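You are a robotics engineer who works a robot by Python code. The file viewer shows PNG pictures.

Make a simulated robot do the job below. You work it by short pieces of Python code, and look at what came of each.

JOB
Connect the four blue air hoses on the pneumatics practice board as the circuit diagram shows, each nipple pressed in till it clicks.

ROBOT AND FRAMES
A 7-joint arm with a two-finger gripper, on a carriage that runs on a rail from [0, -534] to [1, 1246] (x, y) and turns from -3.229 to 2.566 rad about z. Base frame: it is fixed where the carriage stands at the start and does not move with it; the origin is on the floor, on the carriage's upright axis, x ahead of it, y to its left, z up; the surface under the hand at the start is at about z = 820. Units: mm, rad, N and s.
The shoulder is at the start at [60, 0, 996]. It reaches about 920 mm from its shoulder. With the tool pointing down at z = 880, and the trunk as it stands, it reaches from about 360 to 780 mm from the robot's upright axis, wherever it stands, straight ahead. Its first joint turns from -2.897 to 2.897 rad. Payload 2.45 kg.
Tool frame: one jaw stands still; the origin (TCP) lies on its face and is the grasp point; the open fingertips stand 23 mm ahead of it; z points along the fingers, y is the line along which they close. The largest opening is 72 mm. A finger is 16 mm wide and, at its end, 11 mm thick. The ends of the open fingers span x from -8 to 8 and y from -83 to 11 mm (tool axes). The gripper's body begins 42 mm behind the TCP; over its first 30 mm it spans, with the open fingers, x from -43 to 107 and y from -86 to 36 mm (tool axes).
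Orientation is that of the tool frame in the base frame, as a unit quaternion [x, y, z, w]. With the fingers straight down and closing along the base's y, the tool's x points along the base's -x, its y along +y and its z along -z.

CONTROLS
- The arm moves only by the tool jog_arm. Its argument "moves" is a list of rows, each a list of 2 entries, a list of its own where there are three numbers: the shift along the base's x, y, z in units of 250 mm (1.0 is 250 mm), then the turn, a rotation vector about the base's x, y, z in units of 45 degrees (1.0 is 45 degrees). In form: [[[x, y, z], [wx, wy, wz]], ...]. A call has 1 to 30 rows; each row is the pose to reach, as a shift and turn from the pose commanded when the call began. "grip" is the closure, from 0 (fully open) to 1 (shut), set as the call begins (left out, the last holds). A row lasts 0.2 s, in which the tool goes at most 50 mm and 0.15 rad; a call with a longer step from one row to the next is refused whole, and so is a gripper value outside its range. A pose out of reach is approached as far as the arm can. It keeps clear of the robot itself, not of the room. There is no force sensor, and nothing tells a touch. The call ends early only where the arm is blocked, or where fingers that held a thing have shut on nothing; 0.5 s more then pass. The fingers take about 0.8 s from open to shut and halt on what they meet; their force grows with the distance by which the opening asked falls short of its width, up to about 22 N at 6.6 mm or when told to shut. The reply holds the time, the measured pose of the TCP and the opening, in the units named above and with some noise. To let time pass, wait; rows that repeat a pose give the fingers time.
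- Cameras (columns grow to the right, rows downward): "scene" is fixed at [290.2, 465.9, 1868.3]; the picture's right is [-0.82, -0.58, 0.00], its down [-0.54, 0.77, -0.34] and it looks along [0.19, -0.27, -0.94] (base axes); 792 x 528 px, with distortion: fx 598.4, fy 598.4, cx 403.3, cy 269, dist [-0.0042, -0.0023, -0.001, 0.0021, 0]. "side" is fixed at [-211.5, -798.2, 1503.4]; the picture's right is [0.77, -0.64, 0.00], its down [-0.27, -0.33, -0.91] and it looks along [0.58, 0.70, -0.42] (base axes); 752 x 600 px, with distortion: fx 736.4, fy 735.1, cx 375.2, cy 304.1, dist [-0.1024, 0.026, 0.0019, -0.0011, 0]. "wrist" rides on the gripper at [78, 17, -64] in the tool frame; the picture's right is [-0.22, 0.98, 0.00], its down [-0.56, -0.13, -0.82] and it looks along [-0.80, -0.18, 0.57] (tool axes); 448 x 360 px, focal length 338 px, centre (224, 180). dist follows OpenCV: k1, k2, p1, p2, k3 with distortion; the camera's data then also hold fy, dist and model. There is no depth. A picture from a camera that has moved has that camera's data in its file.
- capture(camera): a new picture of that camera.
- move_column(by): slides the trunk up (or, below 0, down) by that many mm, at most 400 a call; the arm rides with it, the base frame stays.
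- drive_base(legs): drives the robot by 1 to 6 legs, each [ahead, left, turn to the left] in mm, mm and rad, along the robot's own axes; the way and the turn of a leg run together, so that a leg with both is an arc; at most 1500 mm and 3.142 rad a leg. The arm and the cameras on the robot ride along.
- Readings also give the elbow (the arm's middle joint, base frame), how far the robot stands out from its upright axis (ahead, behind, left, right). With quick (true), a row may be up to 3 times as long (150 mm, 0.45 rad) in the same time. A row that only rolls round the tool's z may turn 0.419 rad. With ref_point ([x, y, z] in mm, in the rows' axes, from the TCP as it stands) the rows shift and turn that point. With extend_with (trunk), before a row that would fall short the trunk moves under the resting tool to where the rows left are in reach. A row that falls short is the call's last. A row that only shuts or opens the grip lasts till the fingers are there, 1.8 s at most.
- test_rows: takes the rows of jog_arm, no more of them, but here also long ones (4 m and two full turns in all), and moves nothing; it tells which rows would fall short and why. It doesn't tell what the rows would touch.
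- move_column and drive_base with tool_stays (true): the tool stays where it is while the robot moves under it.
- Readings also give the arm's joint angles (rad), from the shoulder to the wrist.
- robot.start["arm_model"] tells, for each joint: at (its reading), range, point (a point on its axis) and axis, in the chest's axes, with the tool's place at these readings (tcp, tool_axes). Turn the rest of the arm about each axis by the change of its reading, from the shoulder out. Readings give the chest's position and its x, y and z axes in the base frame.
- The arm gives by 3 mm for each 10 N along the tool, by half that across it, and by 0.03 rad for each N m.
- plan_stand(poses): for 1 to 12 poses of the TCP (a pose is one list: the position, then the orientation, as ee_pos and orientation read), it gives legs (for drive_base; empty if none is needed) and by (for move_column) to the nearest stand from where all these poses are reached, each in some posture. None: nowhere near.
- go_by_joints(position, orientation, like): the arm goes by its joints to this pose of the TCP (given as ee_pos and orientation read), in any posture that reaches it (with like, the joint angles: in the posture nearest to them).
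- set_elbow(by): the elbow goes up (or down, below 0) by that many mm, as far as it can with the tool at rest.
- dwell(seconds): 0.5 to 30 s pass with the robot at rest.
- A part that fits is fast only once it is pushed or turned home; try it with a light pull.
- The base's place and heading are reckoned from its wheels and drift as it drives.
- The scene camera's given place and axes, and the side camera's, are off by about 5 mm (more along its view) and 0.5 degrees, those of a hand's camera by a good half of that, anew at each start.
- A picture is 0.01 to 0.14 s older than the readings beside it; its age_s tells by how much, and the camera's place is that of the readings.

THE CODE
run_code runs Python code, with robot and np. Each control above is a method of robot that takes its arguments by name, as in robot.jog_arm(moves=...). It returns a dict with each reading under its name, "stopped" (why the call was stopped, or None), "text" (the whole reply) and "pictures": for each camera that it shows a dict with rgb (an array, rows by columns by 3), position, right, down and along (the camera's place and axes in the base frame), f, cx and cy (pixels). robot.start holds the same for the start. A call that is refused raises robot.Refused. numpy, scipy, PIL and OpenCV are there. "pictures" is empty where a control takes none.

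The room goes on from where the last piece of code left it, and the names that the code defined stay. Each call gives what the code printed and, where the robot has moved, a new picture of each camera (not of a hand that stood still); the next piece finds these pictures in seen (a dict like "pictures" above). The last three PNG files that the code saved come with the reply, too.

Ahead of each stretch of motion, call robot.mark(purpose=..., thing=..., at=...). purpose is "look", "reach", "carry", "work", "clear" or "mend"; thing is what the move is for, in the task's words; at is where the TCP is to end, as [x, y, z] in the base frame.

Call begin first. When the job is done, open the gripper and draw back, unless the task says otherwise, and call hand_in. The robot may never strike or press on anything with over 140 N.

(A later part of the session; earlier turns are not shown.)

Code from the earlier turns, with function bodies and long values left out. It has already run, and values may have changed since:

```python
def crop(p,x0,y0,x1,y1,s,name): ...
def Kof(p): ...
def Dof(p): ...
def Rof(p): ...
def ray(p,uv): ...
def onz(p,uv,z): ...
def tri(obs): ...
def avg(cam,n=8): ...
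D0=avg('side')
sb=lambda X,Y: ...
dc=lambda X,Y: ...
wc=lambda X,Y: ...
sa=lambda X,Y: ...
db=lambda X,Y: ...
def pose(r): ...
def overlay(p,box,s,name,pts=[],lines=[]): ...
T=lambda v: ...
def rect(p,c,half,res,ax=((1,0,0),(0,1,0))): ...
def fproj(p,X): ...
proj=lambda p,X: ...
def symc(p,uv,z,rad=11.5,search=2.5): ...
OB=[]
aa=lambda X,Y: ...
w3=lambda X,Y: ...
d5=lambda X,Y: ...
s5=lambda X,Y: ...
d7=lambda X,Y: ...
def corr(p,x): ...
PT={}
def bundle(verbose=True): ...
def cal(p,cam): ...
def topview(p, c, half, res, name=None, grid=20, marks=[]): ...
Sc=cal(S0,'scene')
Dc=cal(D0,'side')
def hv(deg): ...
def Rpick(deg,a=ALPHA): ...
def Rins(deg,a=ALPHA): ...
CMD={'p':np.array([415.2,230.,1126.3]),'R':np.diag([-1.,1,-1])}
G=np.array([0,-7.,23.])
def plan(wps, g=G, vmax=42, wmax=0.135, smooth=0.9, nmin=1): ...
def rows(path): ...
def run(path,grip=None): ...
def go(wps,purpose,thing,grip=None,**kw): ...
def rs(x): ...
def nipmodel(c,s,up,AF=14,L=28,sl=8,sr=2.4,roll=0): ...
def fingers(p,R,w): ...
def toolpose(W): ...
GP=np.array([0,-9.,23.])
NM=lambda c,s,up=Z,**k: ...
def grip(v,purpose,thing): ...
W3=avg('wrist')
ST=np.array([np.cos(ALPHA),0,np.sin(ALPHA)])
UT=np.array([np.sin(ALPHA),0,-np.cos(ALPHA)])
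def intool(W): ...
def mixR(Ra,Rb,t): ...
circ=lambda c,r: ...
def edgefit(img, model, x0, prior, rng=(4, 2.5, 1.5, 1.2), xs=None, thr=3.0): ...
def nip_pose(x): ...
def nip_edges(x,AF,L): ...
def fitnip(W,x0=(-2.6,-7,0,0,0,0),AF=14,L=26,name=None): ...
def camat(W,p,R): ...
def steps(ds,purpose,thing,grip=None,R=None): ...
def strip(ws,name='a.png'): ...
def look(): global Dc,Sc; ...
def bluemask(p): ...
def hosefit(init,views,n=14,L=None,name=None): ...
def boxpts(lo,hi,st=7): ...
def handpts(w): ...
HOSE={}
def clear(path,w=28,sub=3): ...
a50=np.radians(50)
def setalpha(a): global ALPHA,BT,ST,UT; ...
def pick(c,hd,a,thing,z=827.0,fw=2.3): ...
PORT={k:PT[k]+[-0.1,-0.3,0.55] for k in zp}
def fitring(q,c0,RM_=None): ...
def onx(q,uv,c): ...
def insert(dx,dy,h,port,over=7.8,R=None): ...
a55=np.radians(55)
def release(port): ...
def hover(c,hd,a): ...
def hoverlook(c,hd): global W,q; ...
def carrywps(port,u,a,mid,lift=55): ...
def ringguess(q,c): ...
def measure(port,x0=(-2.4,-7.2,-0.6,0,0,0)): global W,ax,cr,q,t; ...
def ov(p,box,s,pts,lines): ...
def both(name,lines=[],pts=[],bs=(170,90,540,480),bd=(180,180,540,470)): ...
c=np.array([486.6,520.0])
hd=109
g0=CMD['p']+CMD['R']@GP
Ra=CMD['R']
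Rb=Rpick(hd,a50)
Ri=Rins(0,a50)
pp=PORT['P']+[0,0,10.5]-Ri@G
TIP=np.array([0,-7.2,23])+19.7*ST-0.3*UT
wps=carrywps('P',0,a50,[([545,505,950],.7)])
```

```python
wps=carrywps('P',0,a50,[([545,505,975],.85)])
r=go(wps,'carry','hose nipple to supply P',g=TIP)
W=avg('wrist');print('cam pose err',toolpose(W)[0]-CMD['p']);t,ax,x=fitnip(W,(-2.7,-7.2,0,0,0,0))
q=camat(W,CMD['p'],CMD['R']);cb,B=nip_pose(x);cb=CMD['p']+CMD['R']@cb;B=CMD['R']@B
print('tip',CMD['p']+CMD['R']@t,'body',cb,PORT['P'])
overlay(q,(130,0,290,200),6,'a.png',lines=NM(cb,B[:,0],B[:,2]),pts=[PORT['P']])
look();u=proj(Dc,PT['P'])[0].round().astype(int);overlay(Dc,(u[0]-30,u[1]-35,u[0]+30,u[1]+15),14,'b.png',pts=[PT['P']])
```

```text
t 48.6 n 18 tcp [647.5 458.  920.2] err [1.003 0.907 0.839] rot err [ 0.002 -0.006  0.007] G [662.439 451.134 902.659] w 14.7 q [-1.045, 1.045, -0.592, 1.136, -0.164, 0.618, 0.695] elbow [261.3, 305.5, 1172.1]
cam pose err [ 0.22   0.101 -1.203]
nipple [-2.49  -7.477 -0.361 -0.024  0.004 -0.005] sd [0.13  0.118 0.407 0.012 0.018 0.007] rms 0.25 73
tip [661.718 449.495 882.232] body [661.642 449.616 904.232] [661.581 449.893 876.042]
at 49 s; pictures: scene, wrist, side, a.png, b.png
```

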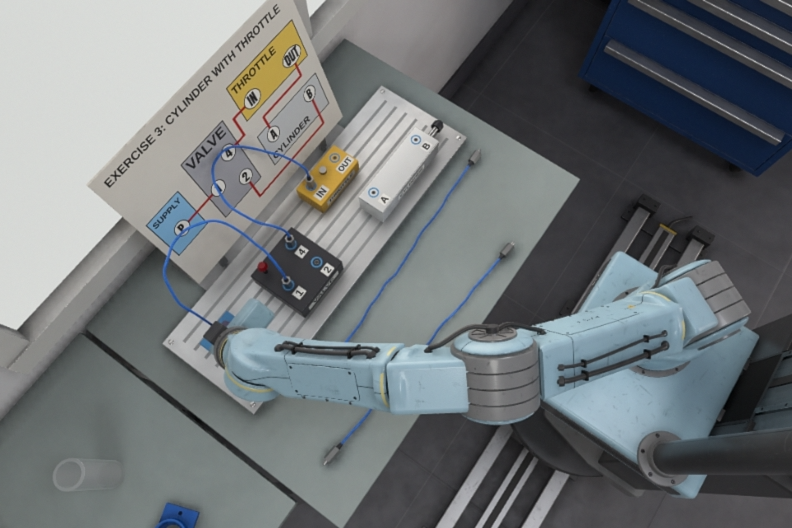

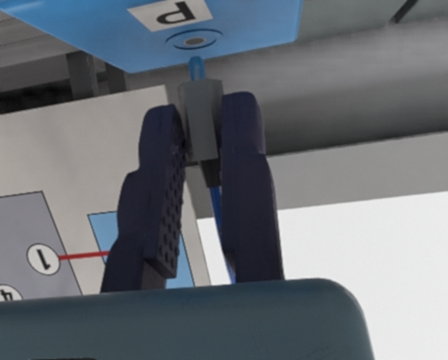

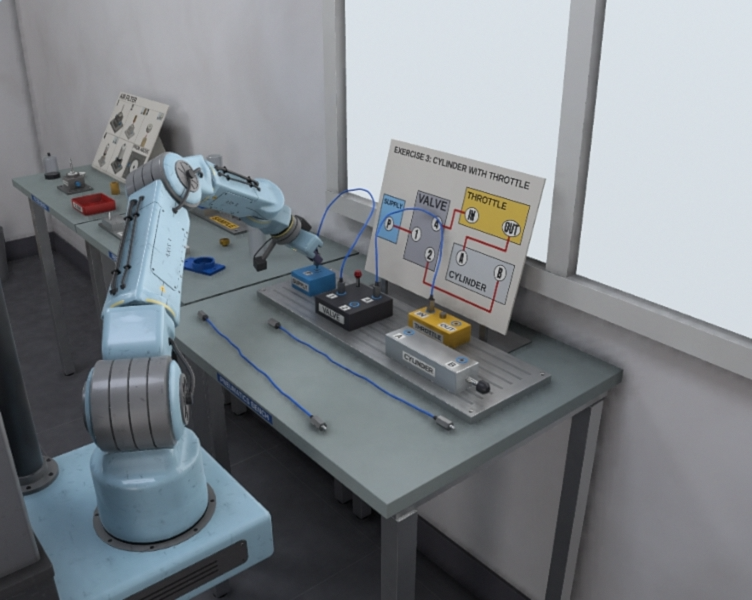

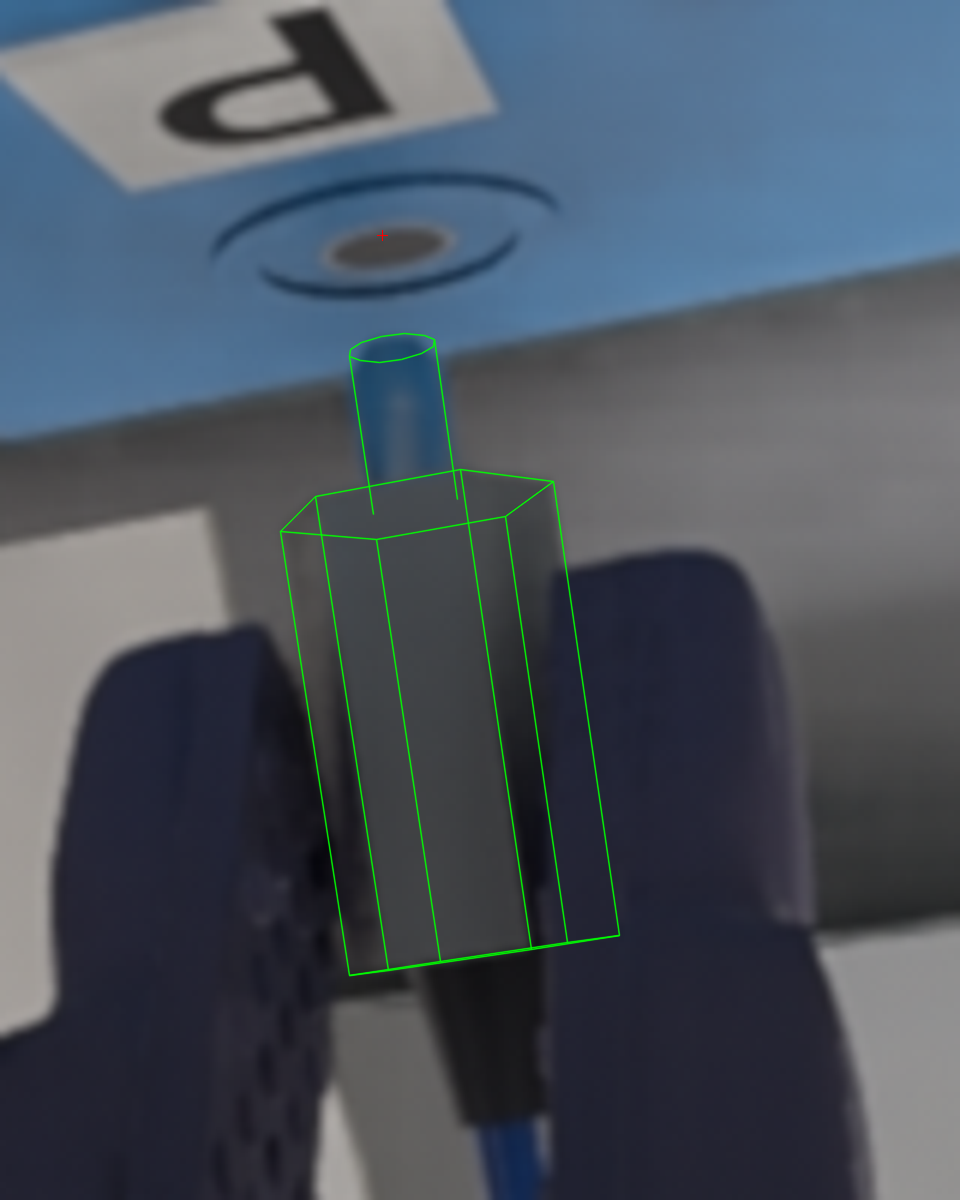

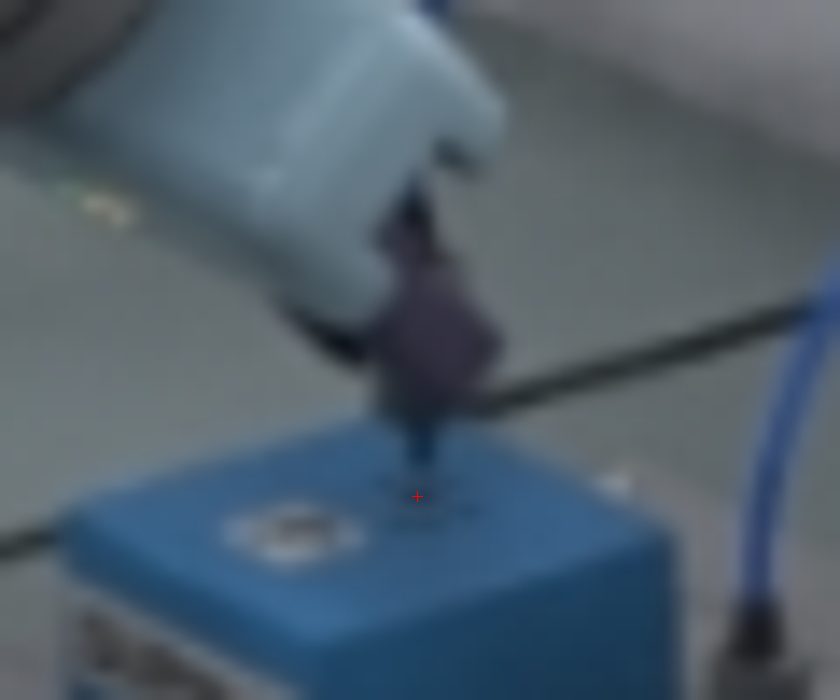

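```python
cg=onx(q,(130+388.5/6,247.5/6),PORT['P']);tip=CMD['p']+CMD['R']@t;print(cg,cg-tip)
print(proj(Dc,PT['P']),[o[2] for o in OB if o[:2]==('D','P')])
print(np.arange(312,322)+.5);print(Dc['rgbf'].sum(2)[264:273,312:322].round());print(D0['rgbf'].sum(2)[267:274,312:322].round())
topview(q,cg,15,0.04,'b.png',grid=5)
```

```text
[661.854 450.133 876.701] [ 0.136  0.638 -5.532]
[[316.755 270.447]] [array([316.831, 270.416])]
[312.5 313.5 314.5 315.5 316.5 317.5 318.5 319.5 320.5 321.5]
[[338. 262. 179. 136. 114. 112. 125. 155. 159. 150.]
 [288. 266. 233. 184. 127. 120. 173. 226. 240. 253.]
 [269. 271. 265. 241. 160. 136. 216. 256. 260. 264.]
 [270. 268. 268. 246. 167. 147. 226. 257. 256. 259.]
 [265. 263. 257. 244. 201. 194. 230. 250. 253. 257.]
 [259. 248. 226. 227. 214. 206. 219. 231. 247. 259.]
 [255. 254. 243. 214. 185. 184. 218. 240. 248. 258.]
 [259. 253. 247. 234. 225. 222. 230. 229. 225. 246.]
 [300. 264. 240. 221. 218. 218. 226. 248. 250. 261.]]
[[377. 377. 374. 375. 375. 373. 374. 374. 377. 376.]
 [376. 373. 368. 370. 368. 367. 372. 371. 375. 374.]
 [376. 358. 328. 332. 326. 323. 344. 352. 367. 375.]
 [374. 370. 354. 302. 252. 256. 328. 358. 363. 372.]
 [383. 374. 363. 344. 337. 336. 349. 343. 331. 356.]
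 [454. 393. 354. 332. 331. 335. 342. 364. 367. 371.]
 [507. 412. 370. 368. 370. 371. 370. 376. 377. 378.]]
at 49 s; pictures: b.png
```

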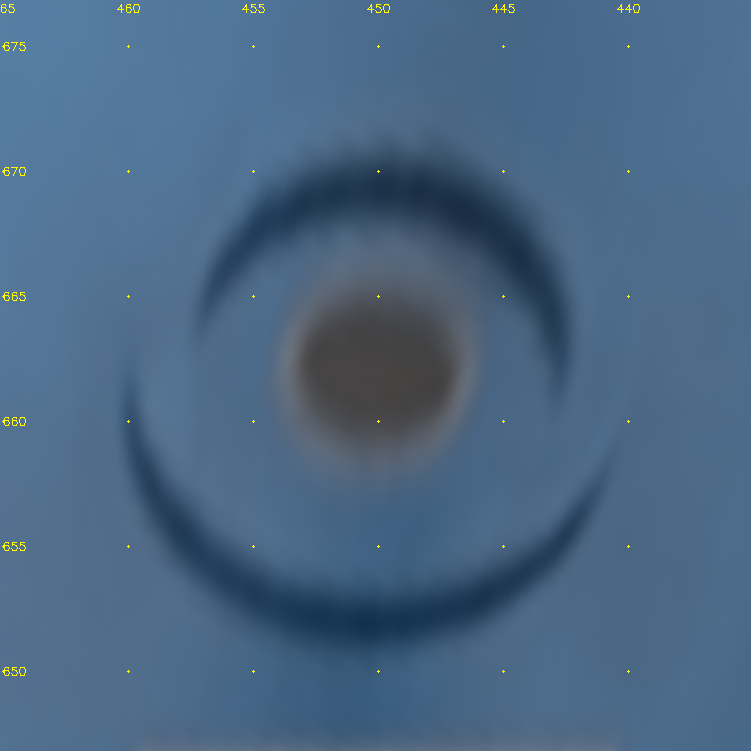

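```python
insert(-0.1,0.7,5.8,'supply P')
look();both('b.png',bs=(150,90,540,480))
topview(Sc,[520,-100,827.5],(60,60),0.15,'c.png',grid=10)
q3=camat(W3,np.array([455.645,-127.905,840.79]),Rpick(-86.7,a55))
print('h4R from the first grasp picture',onz(q3,(86.5,168),826),onz(q3,(96,290),826))
```

```text
t 50.5 n 7 tcp [645.7 459.  904.1] err [-0.697  1.207  7.339] rot err [-0.001 -0.015  0.004] G [660.772 452.032 886.714] w 14.7 q [-1.054, 1.07, -0.6, 1.148, -0.155, 0.579, 0.726] elbow [263.4, 310.2, 1161.7]
expected seat 904.5609415730182 pressed 904.1021325197377
t 51.3 n 2 tcp [646.4 458.4 905.2] err [ 0.003  0.607 -2.361] rot err [0.001 0.002 0.004] G [661.178 451.475 887.546] w 14.7 q [-1.044, 1.065, -0.588, 1.14, -0.157, 0.602, 0.707] elbow [264.2, 309.1, 1163.8]
pulled 905.2684072498485 cmd 907.5609415730181
h4R from the first grasp picture [ 510.818 -131.378  826.   ] [510.408 -85.54  826.   ]
at 52 s; pictures: scene, wrist, side, a.png, b.png, c.png
```

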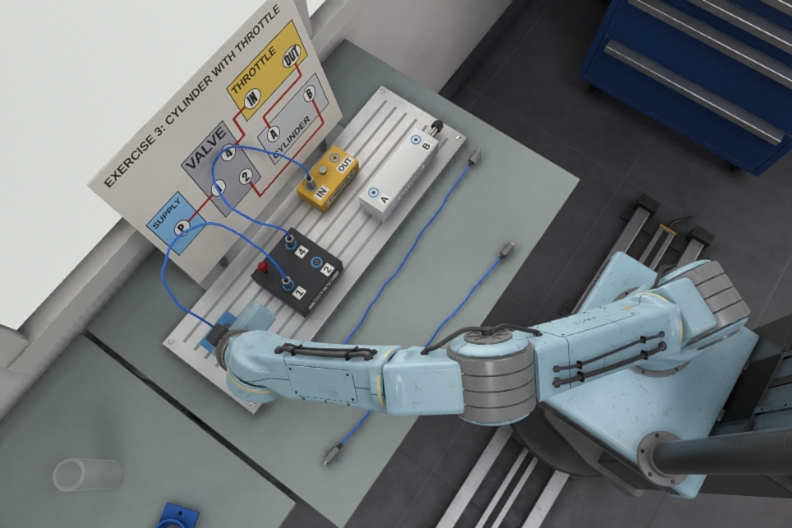

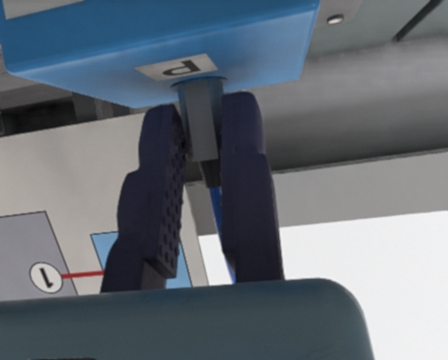

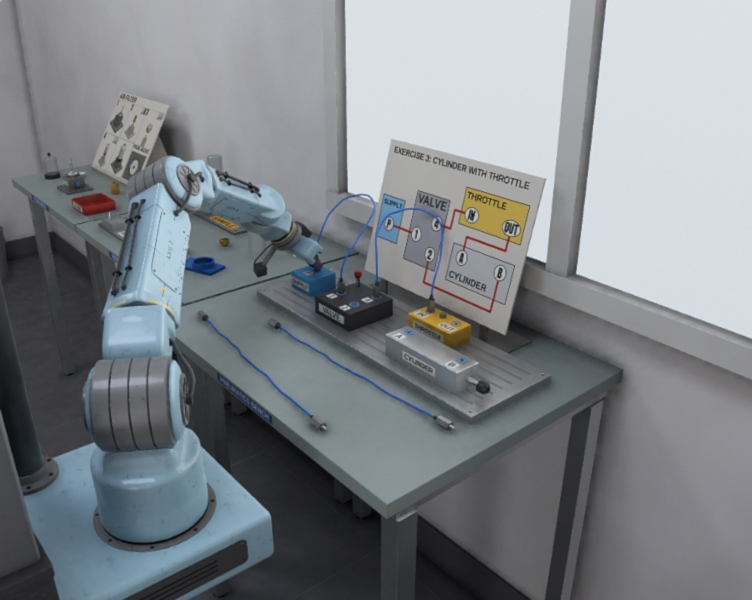

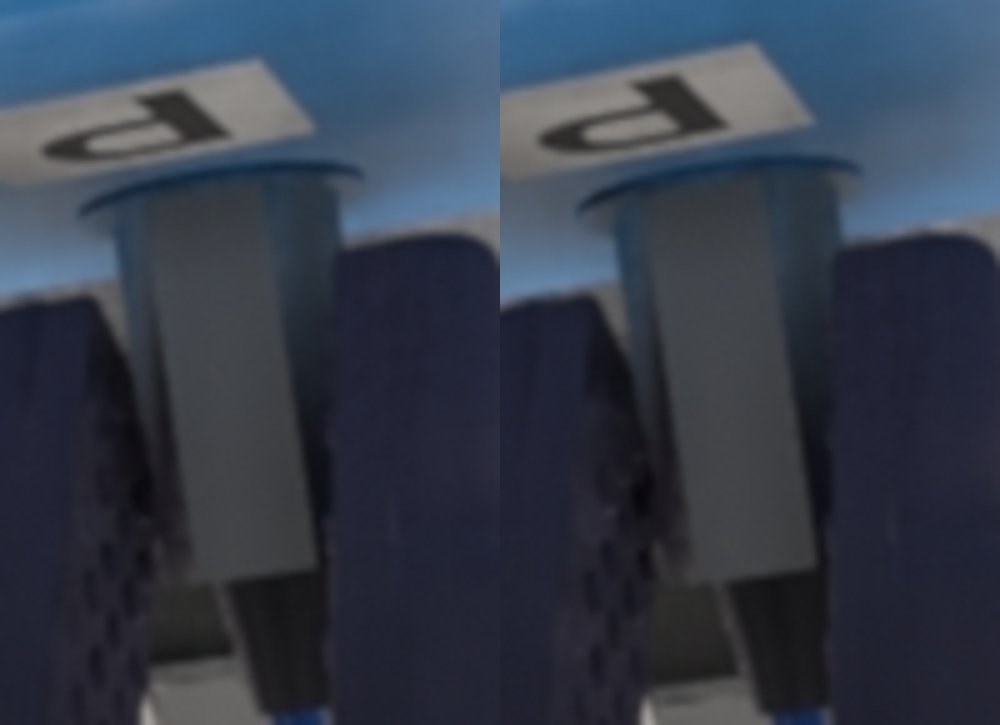

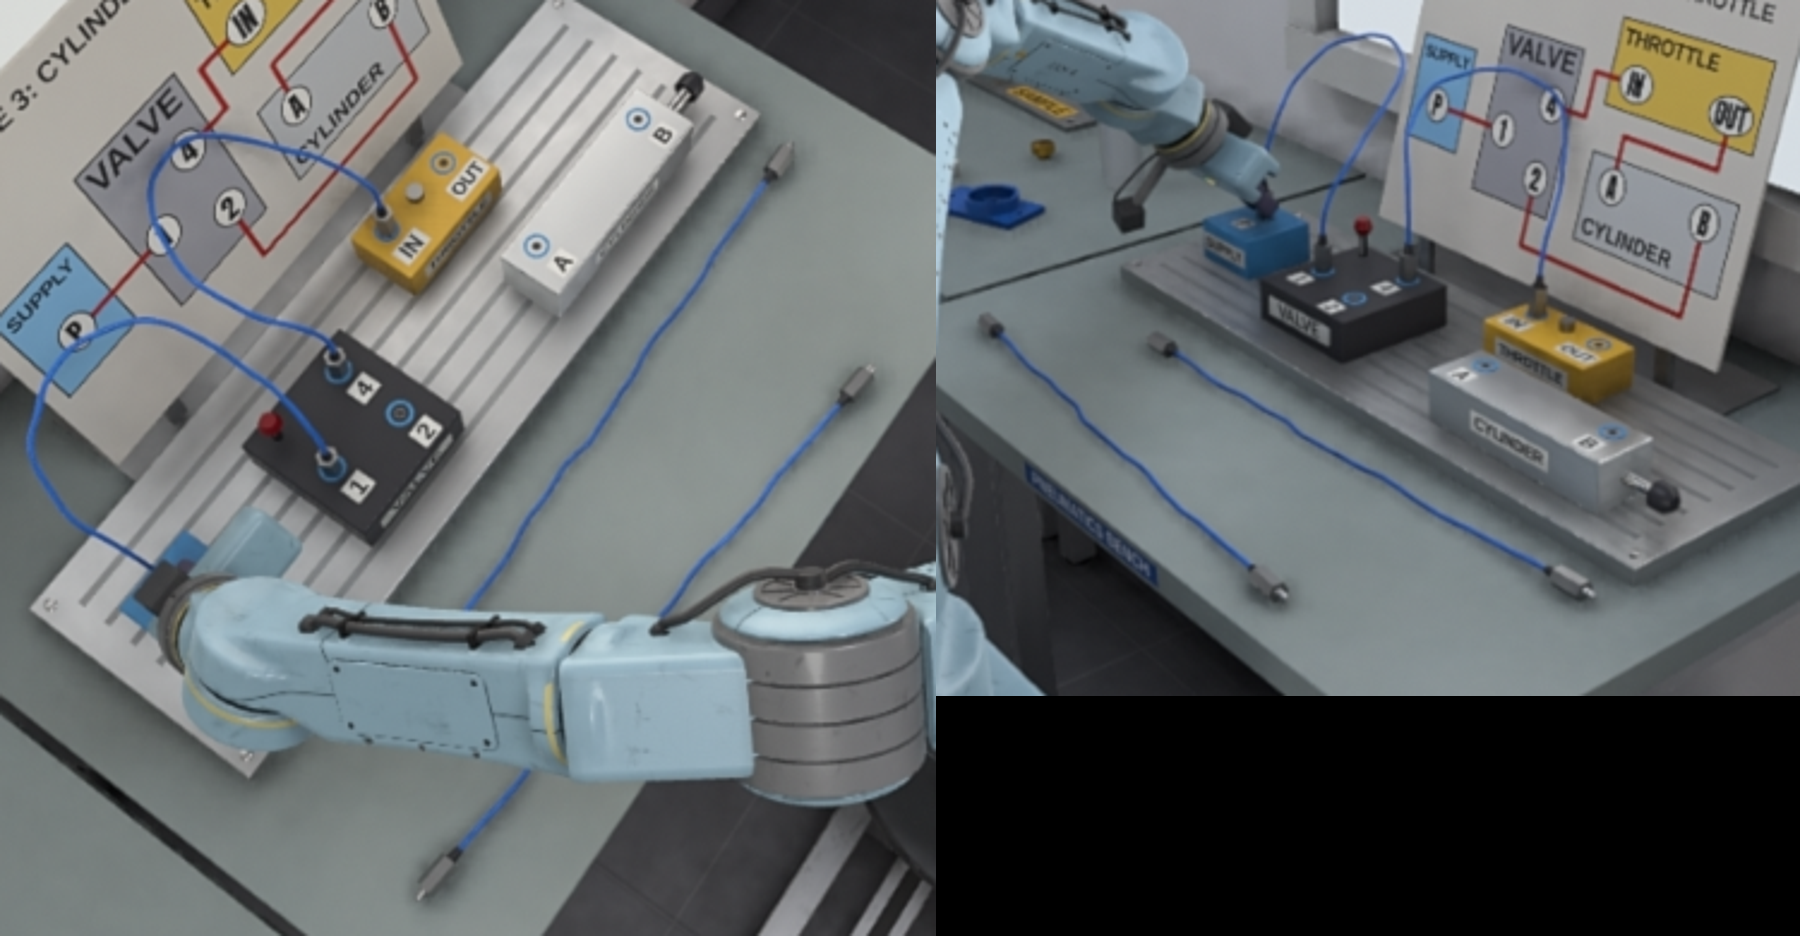

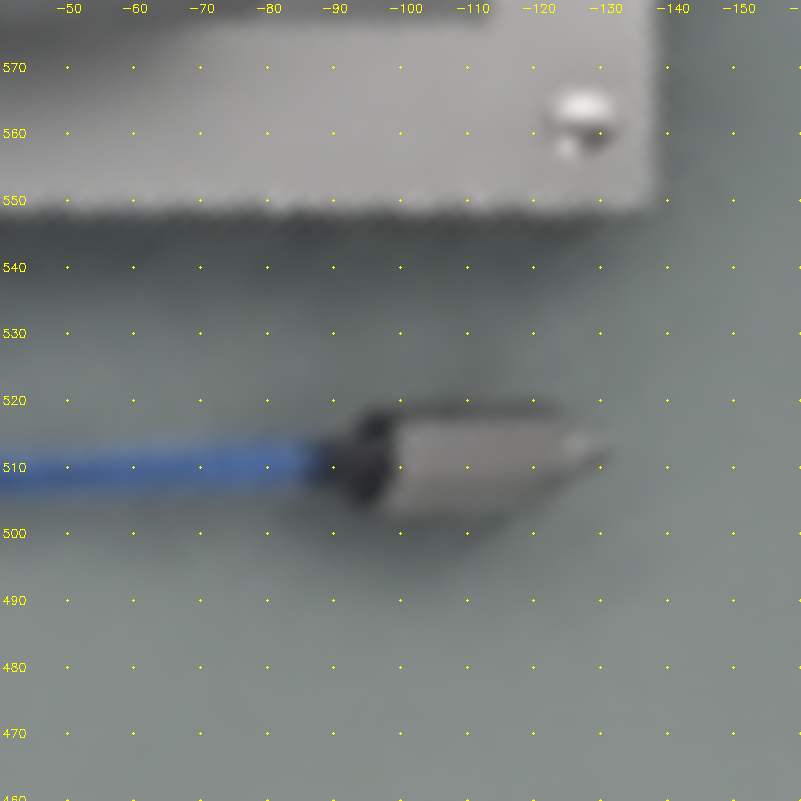

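```python
HOSE['h3']=hosefit([PT['1']+[0,0,35],tri([(Sc,(250,242)),(Dc,(355,245))])[0],tri([(Sc,(205,224)),(Dc,(374,205))])[0],tri([(Sc,(164,280)),(Dc,(333,203))])[0],PT['P']+[0,0,35]],[Sc,Dc])
print(PT['cylFL'],PT['cylFR'])
c=np.array([511,-109.2])
for hd,sw in[(-88,20),(-88,25),(-82,14),(-82,18),(-78,12),(-75,10)]:
    Rb=Rpick(hd,a55);print(hd,sw,end=' ');clear([(np.r_[c,827.3]+2.3*hv(hd)+sw*Rb[:,1]-Rb@GP,Rb)],w=sw+23)
for k in('OUT','A','B'): PORT[k]=PT[k]+[-0.3,-0.3,0.3]
for u in(0,20,35,45):
    Ri=Rins(u,a55);print(u,end=' ');clear([(PORT['OUT']+[0,0,10.5]-Ri@G,Ri)],27)
```

```text
length 435.0
[[629.0, 318.0, 911.0], [636.0, 316.0, 939.0], [651.0, 314.0, 964.0], [669.0, 314.0, 986.0], [690.0, 316.0, 1004.0], [711.0, 321.0, 1021.0], [730.0, 333.0, 1035.0], [744.0, 353.0, 1045.0], [750.0, 379.0, 1049.0], [749.0, 405.0, 1046.0], [740.0, 429.0, 1036.0], [725.0, 448.0, 1021.0], [706.0, 456.0, 999.0], [688.0, 456.0, 973.0], [673.0, 454.0, 942.0]]
[575.582 113.134 880.207] [574.355 -68.463 880.202]
-88 20 1 rows; {'table': (18.5, 'conn', 0), 'board': (12.2, 'body', 0), 'cyl': (7.4, 'body', 0), 'rod': (24.7, 'body', 0), 'table/f': (0.7, 'fing', 0), 'board/f': (8.8, 'fing', 0)}
-88 25 1 rows; {'table': (18.5, 'conn', 0), 'board': (12.2, 'body', 0), 'cyl': (12.4, 'body', 0), 'rod': (29.5, 'body', 0), 'table/f': (0.7, 'fing', 0), 'board/f': (8.8, 'fing', 0)}
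-82 14 1 rows; {'table': (18.5, 'conn', 0), 'board': (12.2, 'body', 0), 'cyl': (6.1, 'body', 0), 'rod': (25.8, 'body', 0), 'table/f': (0.7, 'fing', 0), 'board/f': (8.3, 'fing', 0)}
-82 18 1 rows; {'table': (18.5, 'conn', 0), 'board': (12.2, 'body', 0), 'cyl': (10.1, 'body', 0), 'rod': (29.2, 'body', 0), 'table/f': (0.7, 'fing', 0), 'board/f': (8.3, 'fing', 0)}
-78 12 1 rows; {'table': (18.5, 'conn', 0), 'board': (12.2, 'body', 0), 'cyl': (7.6, 'body', 0), 'rod': (28.6, 'body', 0), 'table/f': (0.7, 'fing', 0), 'board/f': (8.2, 'fing', 0)}
-75 10 1 rows; {'table': (18.5, 'conn', 0), 'board': (12.2, 'body', 0), 'cyl': (8.5, 'body', 0), 'table/f': (0.7, 'fing', 0), 'board/f': (8.1, 'fing', 0)}
0 1 rows; {'throttle/f': (5.4, 'fing', 0), 'knob/f': (9.5, 'fing', 0), 'cyl': (14.0, 'cam', 0)}
20 1 rows; {'throttle/f': (5.4, 'fing', 0), 'knob/f': (10.5, 'fing', 0), 'cyl': (14.0, 'cam', 0)}
35 1 rows; {'throttle/f': (5.4, 'fing', 0), 'knob/f': (11.5, 'fing', 0), 'sign/f': (27.9, 'fing', 0), 'cyl': (14.0, 'cam', 0)}
45 1 rows; {'sign': (27.3, 'body', 0), 'throttle/f': (5.4, 'fing', 0), 'knob/f': (12.9, 'fing', 0), 'sign/f': (24.3, 'fing', 0), 'cyl': (14.0, 'cam', 0)}
at 52 s; pictures: none, as the robot has not moved
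```

```python
hd=-82;sw=17;Rb=Rpick(hd,a55);cc=c+sw*Rb[:2,1]
g0=CMD['p']+CMD['R']@GP;Ra=CMD['R']
wps=[(g0-Ra[:,2]*55+[0,4,0],Ra),([530,370,960],mixR(Ra,Rb,.2)),([490,-80,915],mixR(Ra,Rb,.97)),(np.r_[cc,862]+2.3*hv(hd),Rb)]
path=plan(wps,g=GP);clear(path,40)
r=steps([[0,0,-2.5],np.array([0,0,-2.5])+0.7*CMD['R'][:,1]],'clear','nipple in supply P',grip=0.446)
if r['grip_width']>18:
    r=go(wps,'reach','nipple of the hose for throttle OUT',g=GP);hoverlook(c,-88)
    overlay(q,(0,0,300,300),4,'a.png',lines=NM([c[0],c[1],826],hv(-88))+[[[574,-69,880],[574,-69,836]],[[547,-134,836],[547,-60,836]]])
    look();overlay(Dc,(350,320,500,450),8,'b.png')
```

```text
20 rows; {'supply/f': (13.0, 'fing', 0), 'h3/f': (7.2, 'fing', 0), 'cyl': (12.5, 'body', 19), 'board/f': (21.7, 'fing', 19)}
t 52.3 n 2 tcp [647.2 458.2 906.4] err [ 0.803 -0.293  1.339] rot err [ 0.001 -0.004  0.003] G [662.076 451.259 888.835] w 39.4 q [-1.045, 1.065, -0.592, 1.138, -0.157, 0.6, 0.712] elbow [266.3, 311.6, 1164.6]
t 56.8 n 20 tcp [480.4 -97.  876.1] err [-2.551 -0.561  0.908] rot err [ 0.004  0.001 -0.001] G [ 489.927 -114.639  862.83 ] w 39.4 q [-0.663, 0.829, -0.698, 2.206, -1.276, 0.604, -0.656] elbow [326.8, 179.3, 1251.0]
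[-1.276 -1.37   0.889]
at 57 s; pictures: scene, wrist, side, a.png, b.png
```

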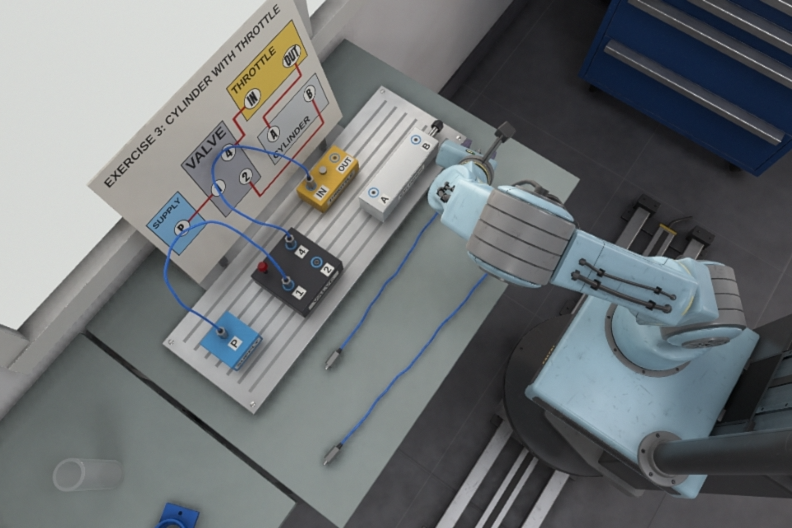

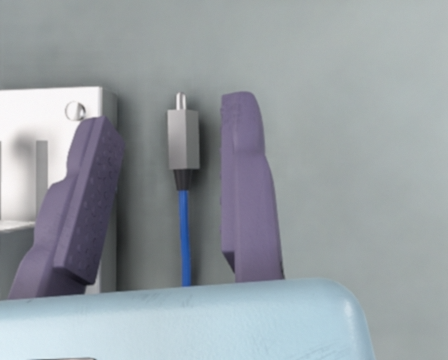

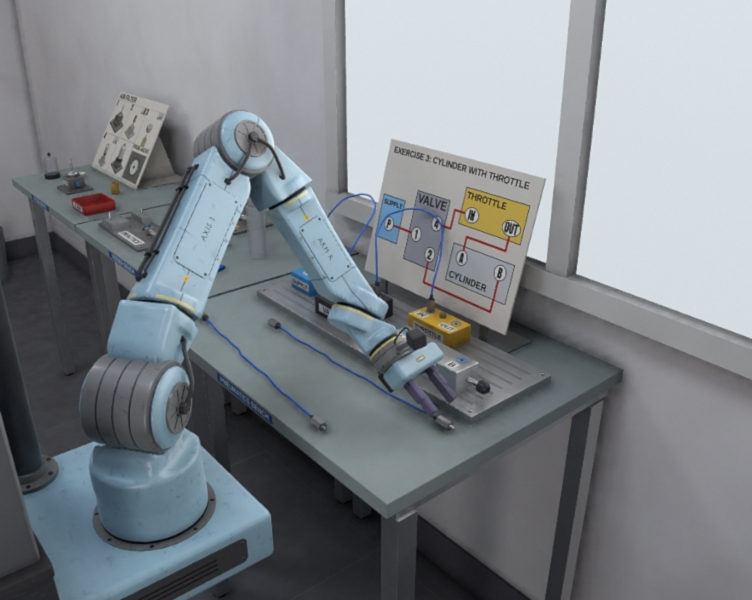

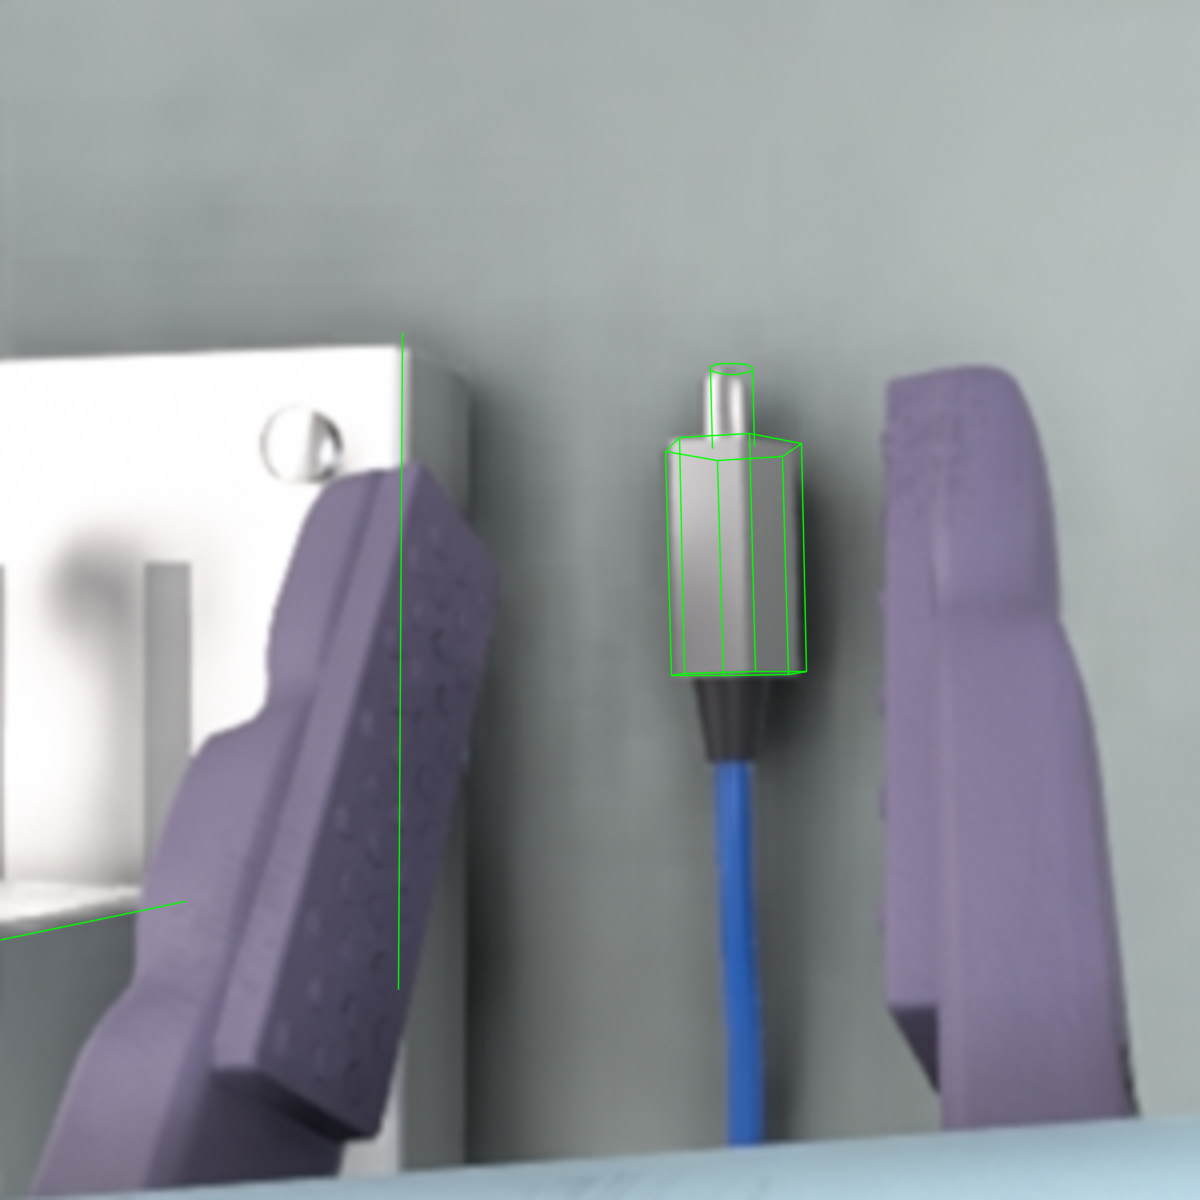

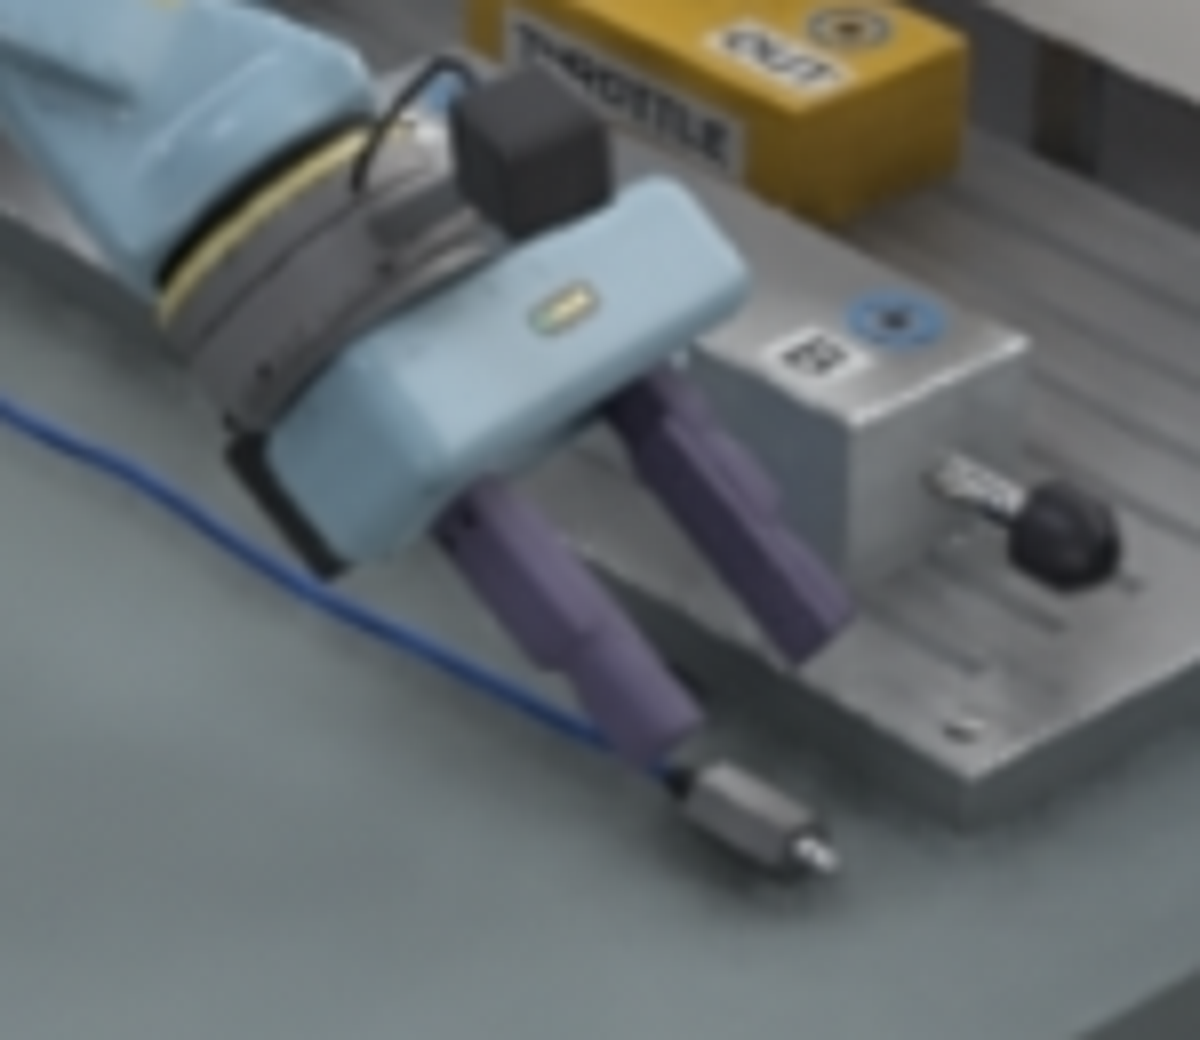

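```python
WA,t,ax=pick(cc+[0,0.4],hd,a55,'nipple of the hose for throttle OUT',z=827.3)
TIP=np.array([0,-7.2,23])+19.6*ST-0.7*UT
Ra=CMD['R'];Rb=Rins(35,a55);st=CMD['p']+Ra@TIP
wps=[(st+[-8,0,75],Ra),([540,-95,985],mixR(Ra,Rb,.6)),([670,20,975],mixR(Ra,Rb,.97)),(PORT['OUT']+[0,0,50]-5*hv(35),Rb),(PORT['OUT']+[0,0,6],Rb)]
clear(plan(wps,g=TIP),15)
```

```text
t 57.6 n 2 tcp [481.9 -94.9 841.3] err [-1.051  1.139  0.808] rot err [ 0.002 -0.     0.001] G [ 491.471 -112.545  828.07 ] w 39.4 q [-0.658, 0.925, -0.682, 2.192, -1.293, 0.548, -0.541] elbow [341.9, 188.7, 1214.3]
t 58.3 n 1 tcp [481.6 -96.2 841.3] err [-1.351 -0.161  0.808] rot err [ 0.004 -0.004  0.003] G [ 491.255 -113.806  828.078] w 14.5 q [-0.658, 0.925, -0.684, 2.192, -1.295, 0.548, -0.539] elbow [347.5, 191.2, 1215.9]
nipple [-4.046 -7.24   0.068 -0.016  0.04  -0.007] sd [0.191 0.135 0.523 0.01  0.019 0.006] rms 0.31 67
18 rows; {'board': (20.0, 'body', 0), 'cyl': (10.7, 'body', 0), 'table': (26.3, 'conn', 0), 'table/f': (8.4, 'fing', 0), 'throttle/f': (20.5, 'fing', 17), 'knob/f': (22.3, 'fing', 17)}
at 58 s; pictures: scene, wrist, side, a.png
```

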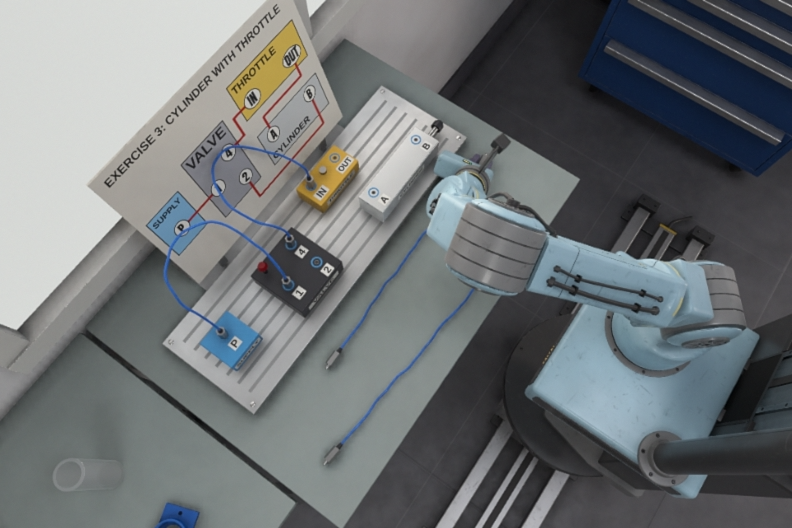

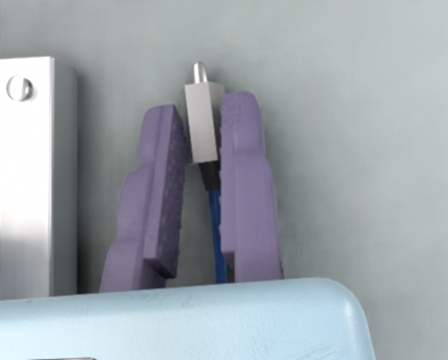

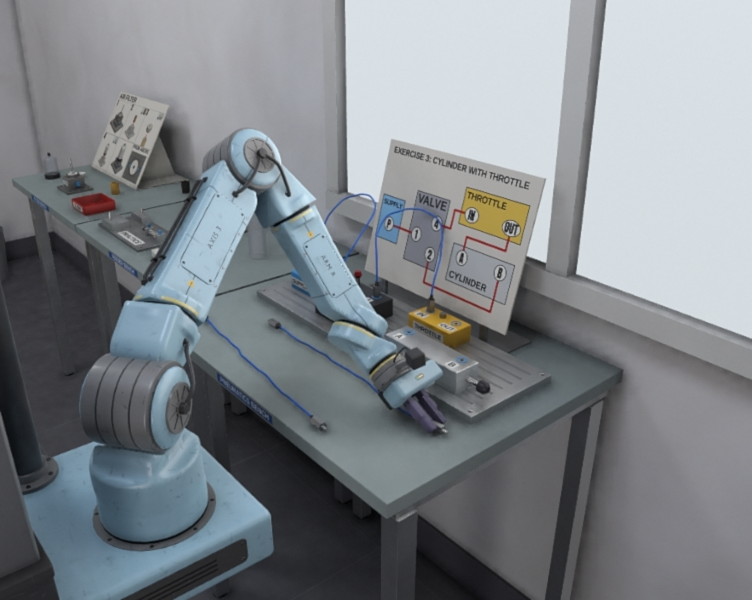

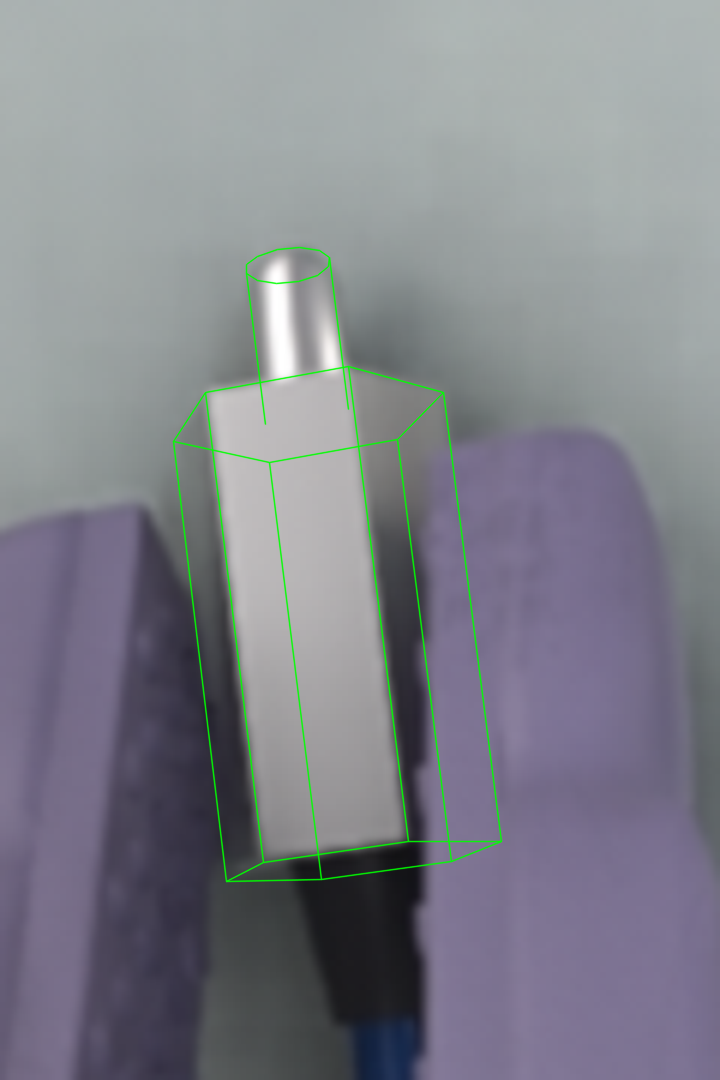

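```python
TIP=np.array([0,-7.3,23])+18.1*ST-0.6*UT
wps[0]=(CMD['p']+Ra@TIP+[-8,0,75],Ra)
r=go(wps,'carry','hose nipple to throttle OUT',g=TIP)
if r: measure('OUT',(-4,-7.3,-0.5,0,0,0))
```

```text
t 62.4 n 18 tcp [702.4  67.6 916.8] err [0.946 0.023 1.322] rot err [0.004 0.    0.006] G [717.204  69.587 897.961] w 14.5 q [0.094, 0.747, 0.164, 1.623, 0.623, 0.405, -1.351] elbow [365.4, -23.3, 1267.2]
cam pose err [ 1.254 -0.784 -0.453]
nipple [-3.767 -7.287 -0.953  0.01   0.008 -0.005] sd [0.167 0.127 0.479 0.008 0.016 0.006] rms 0.39 77
ring [716.277  69.851 872.18    1.375] sd [0.357 0.155 0.164 0.042] rms 0.21 54
prior [716.939  69.508 872.538] guess [716.653  69.956 871.778] ring [716.277  69.851 872.18 ] tip [717.429  69.729 878.406] body [717.22   69.721 900.405] axis [ 0.009  0.    -1.   ] 
ring-tip [-1.152  0.122 -6.225] guess-body [ -0.568   0.235 -28.626]
at 63 s; pictures: scene, wrist, side, a.png, b.png, c.png
```

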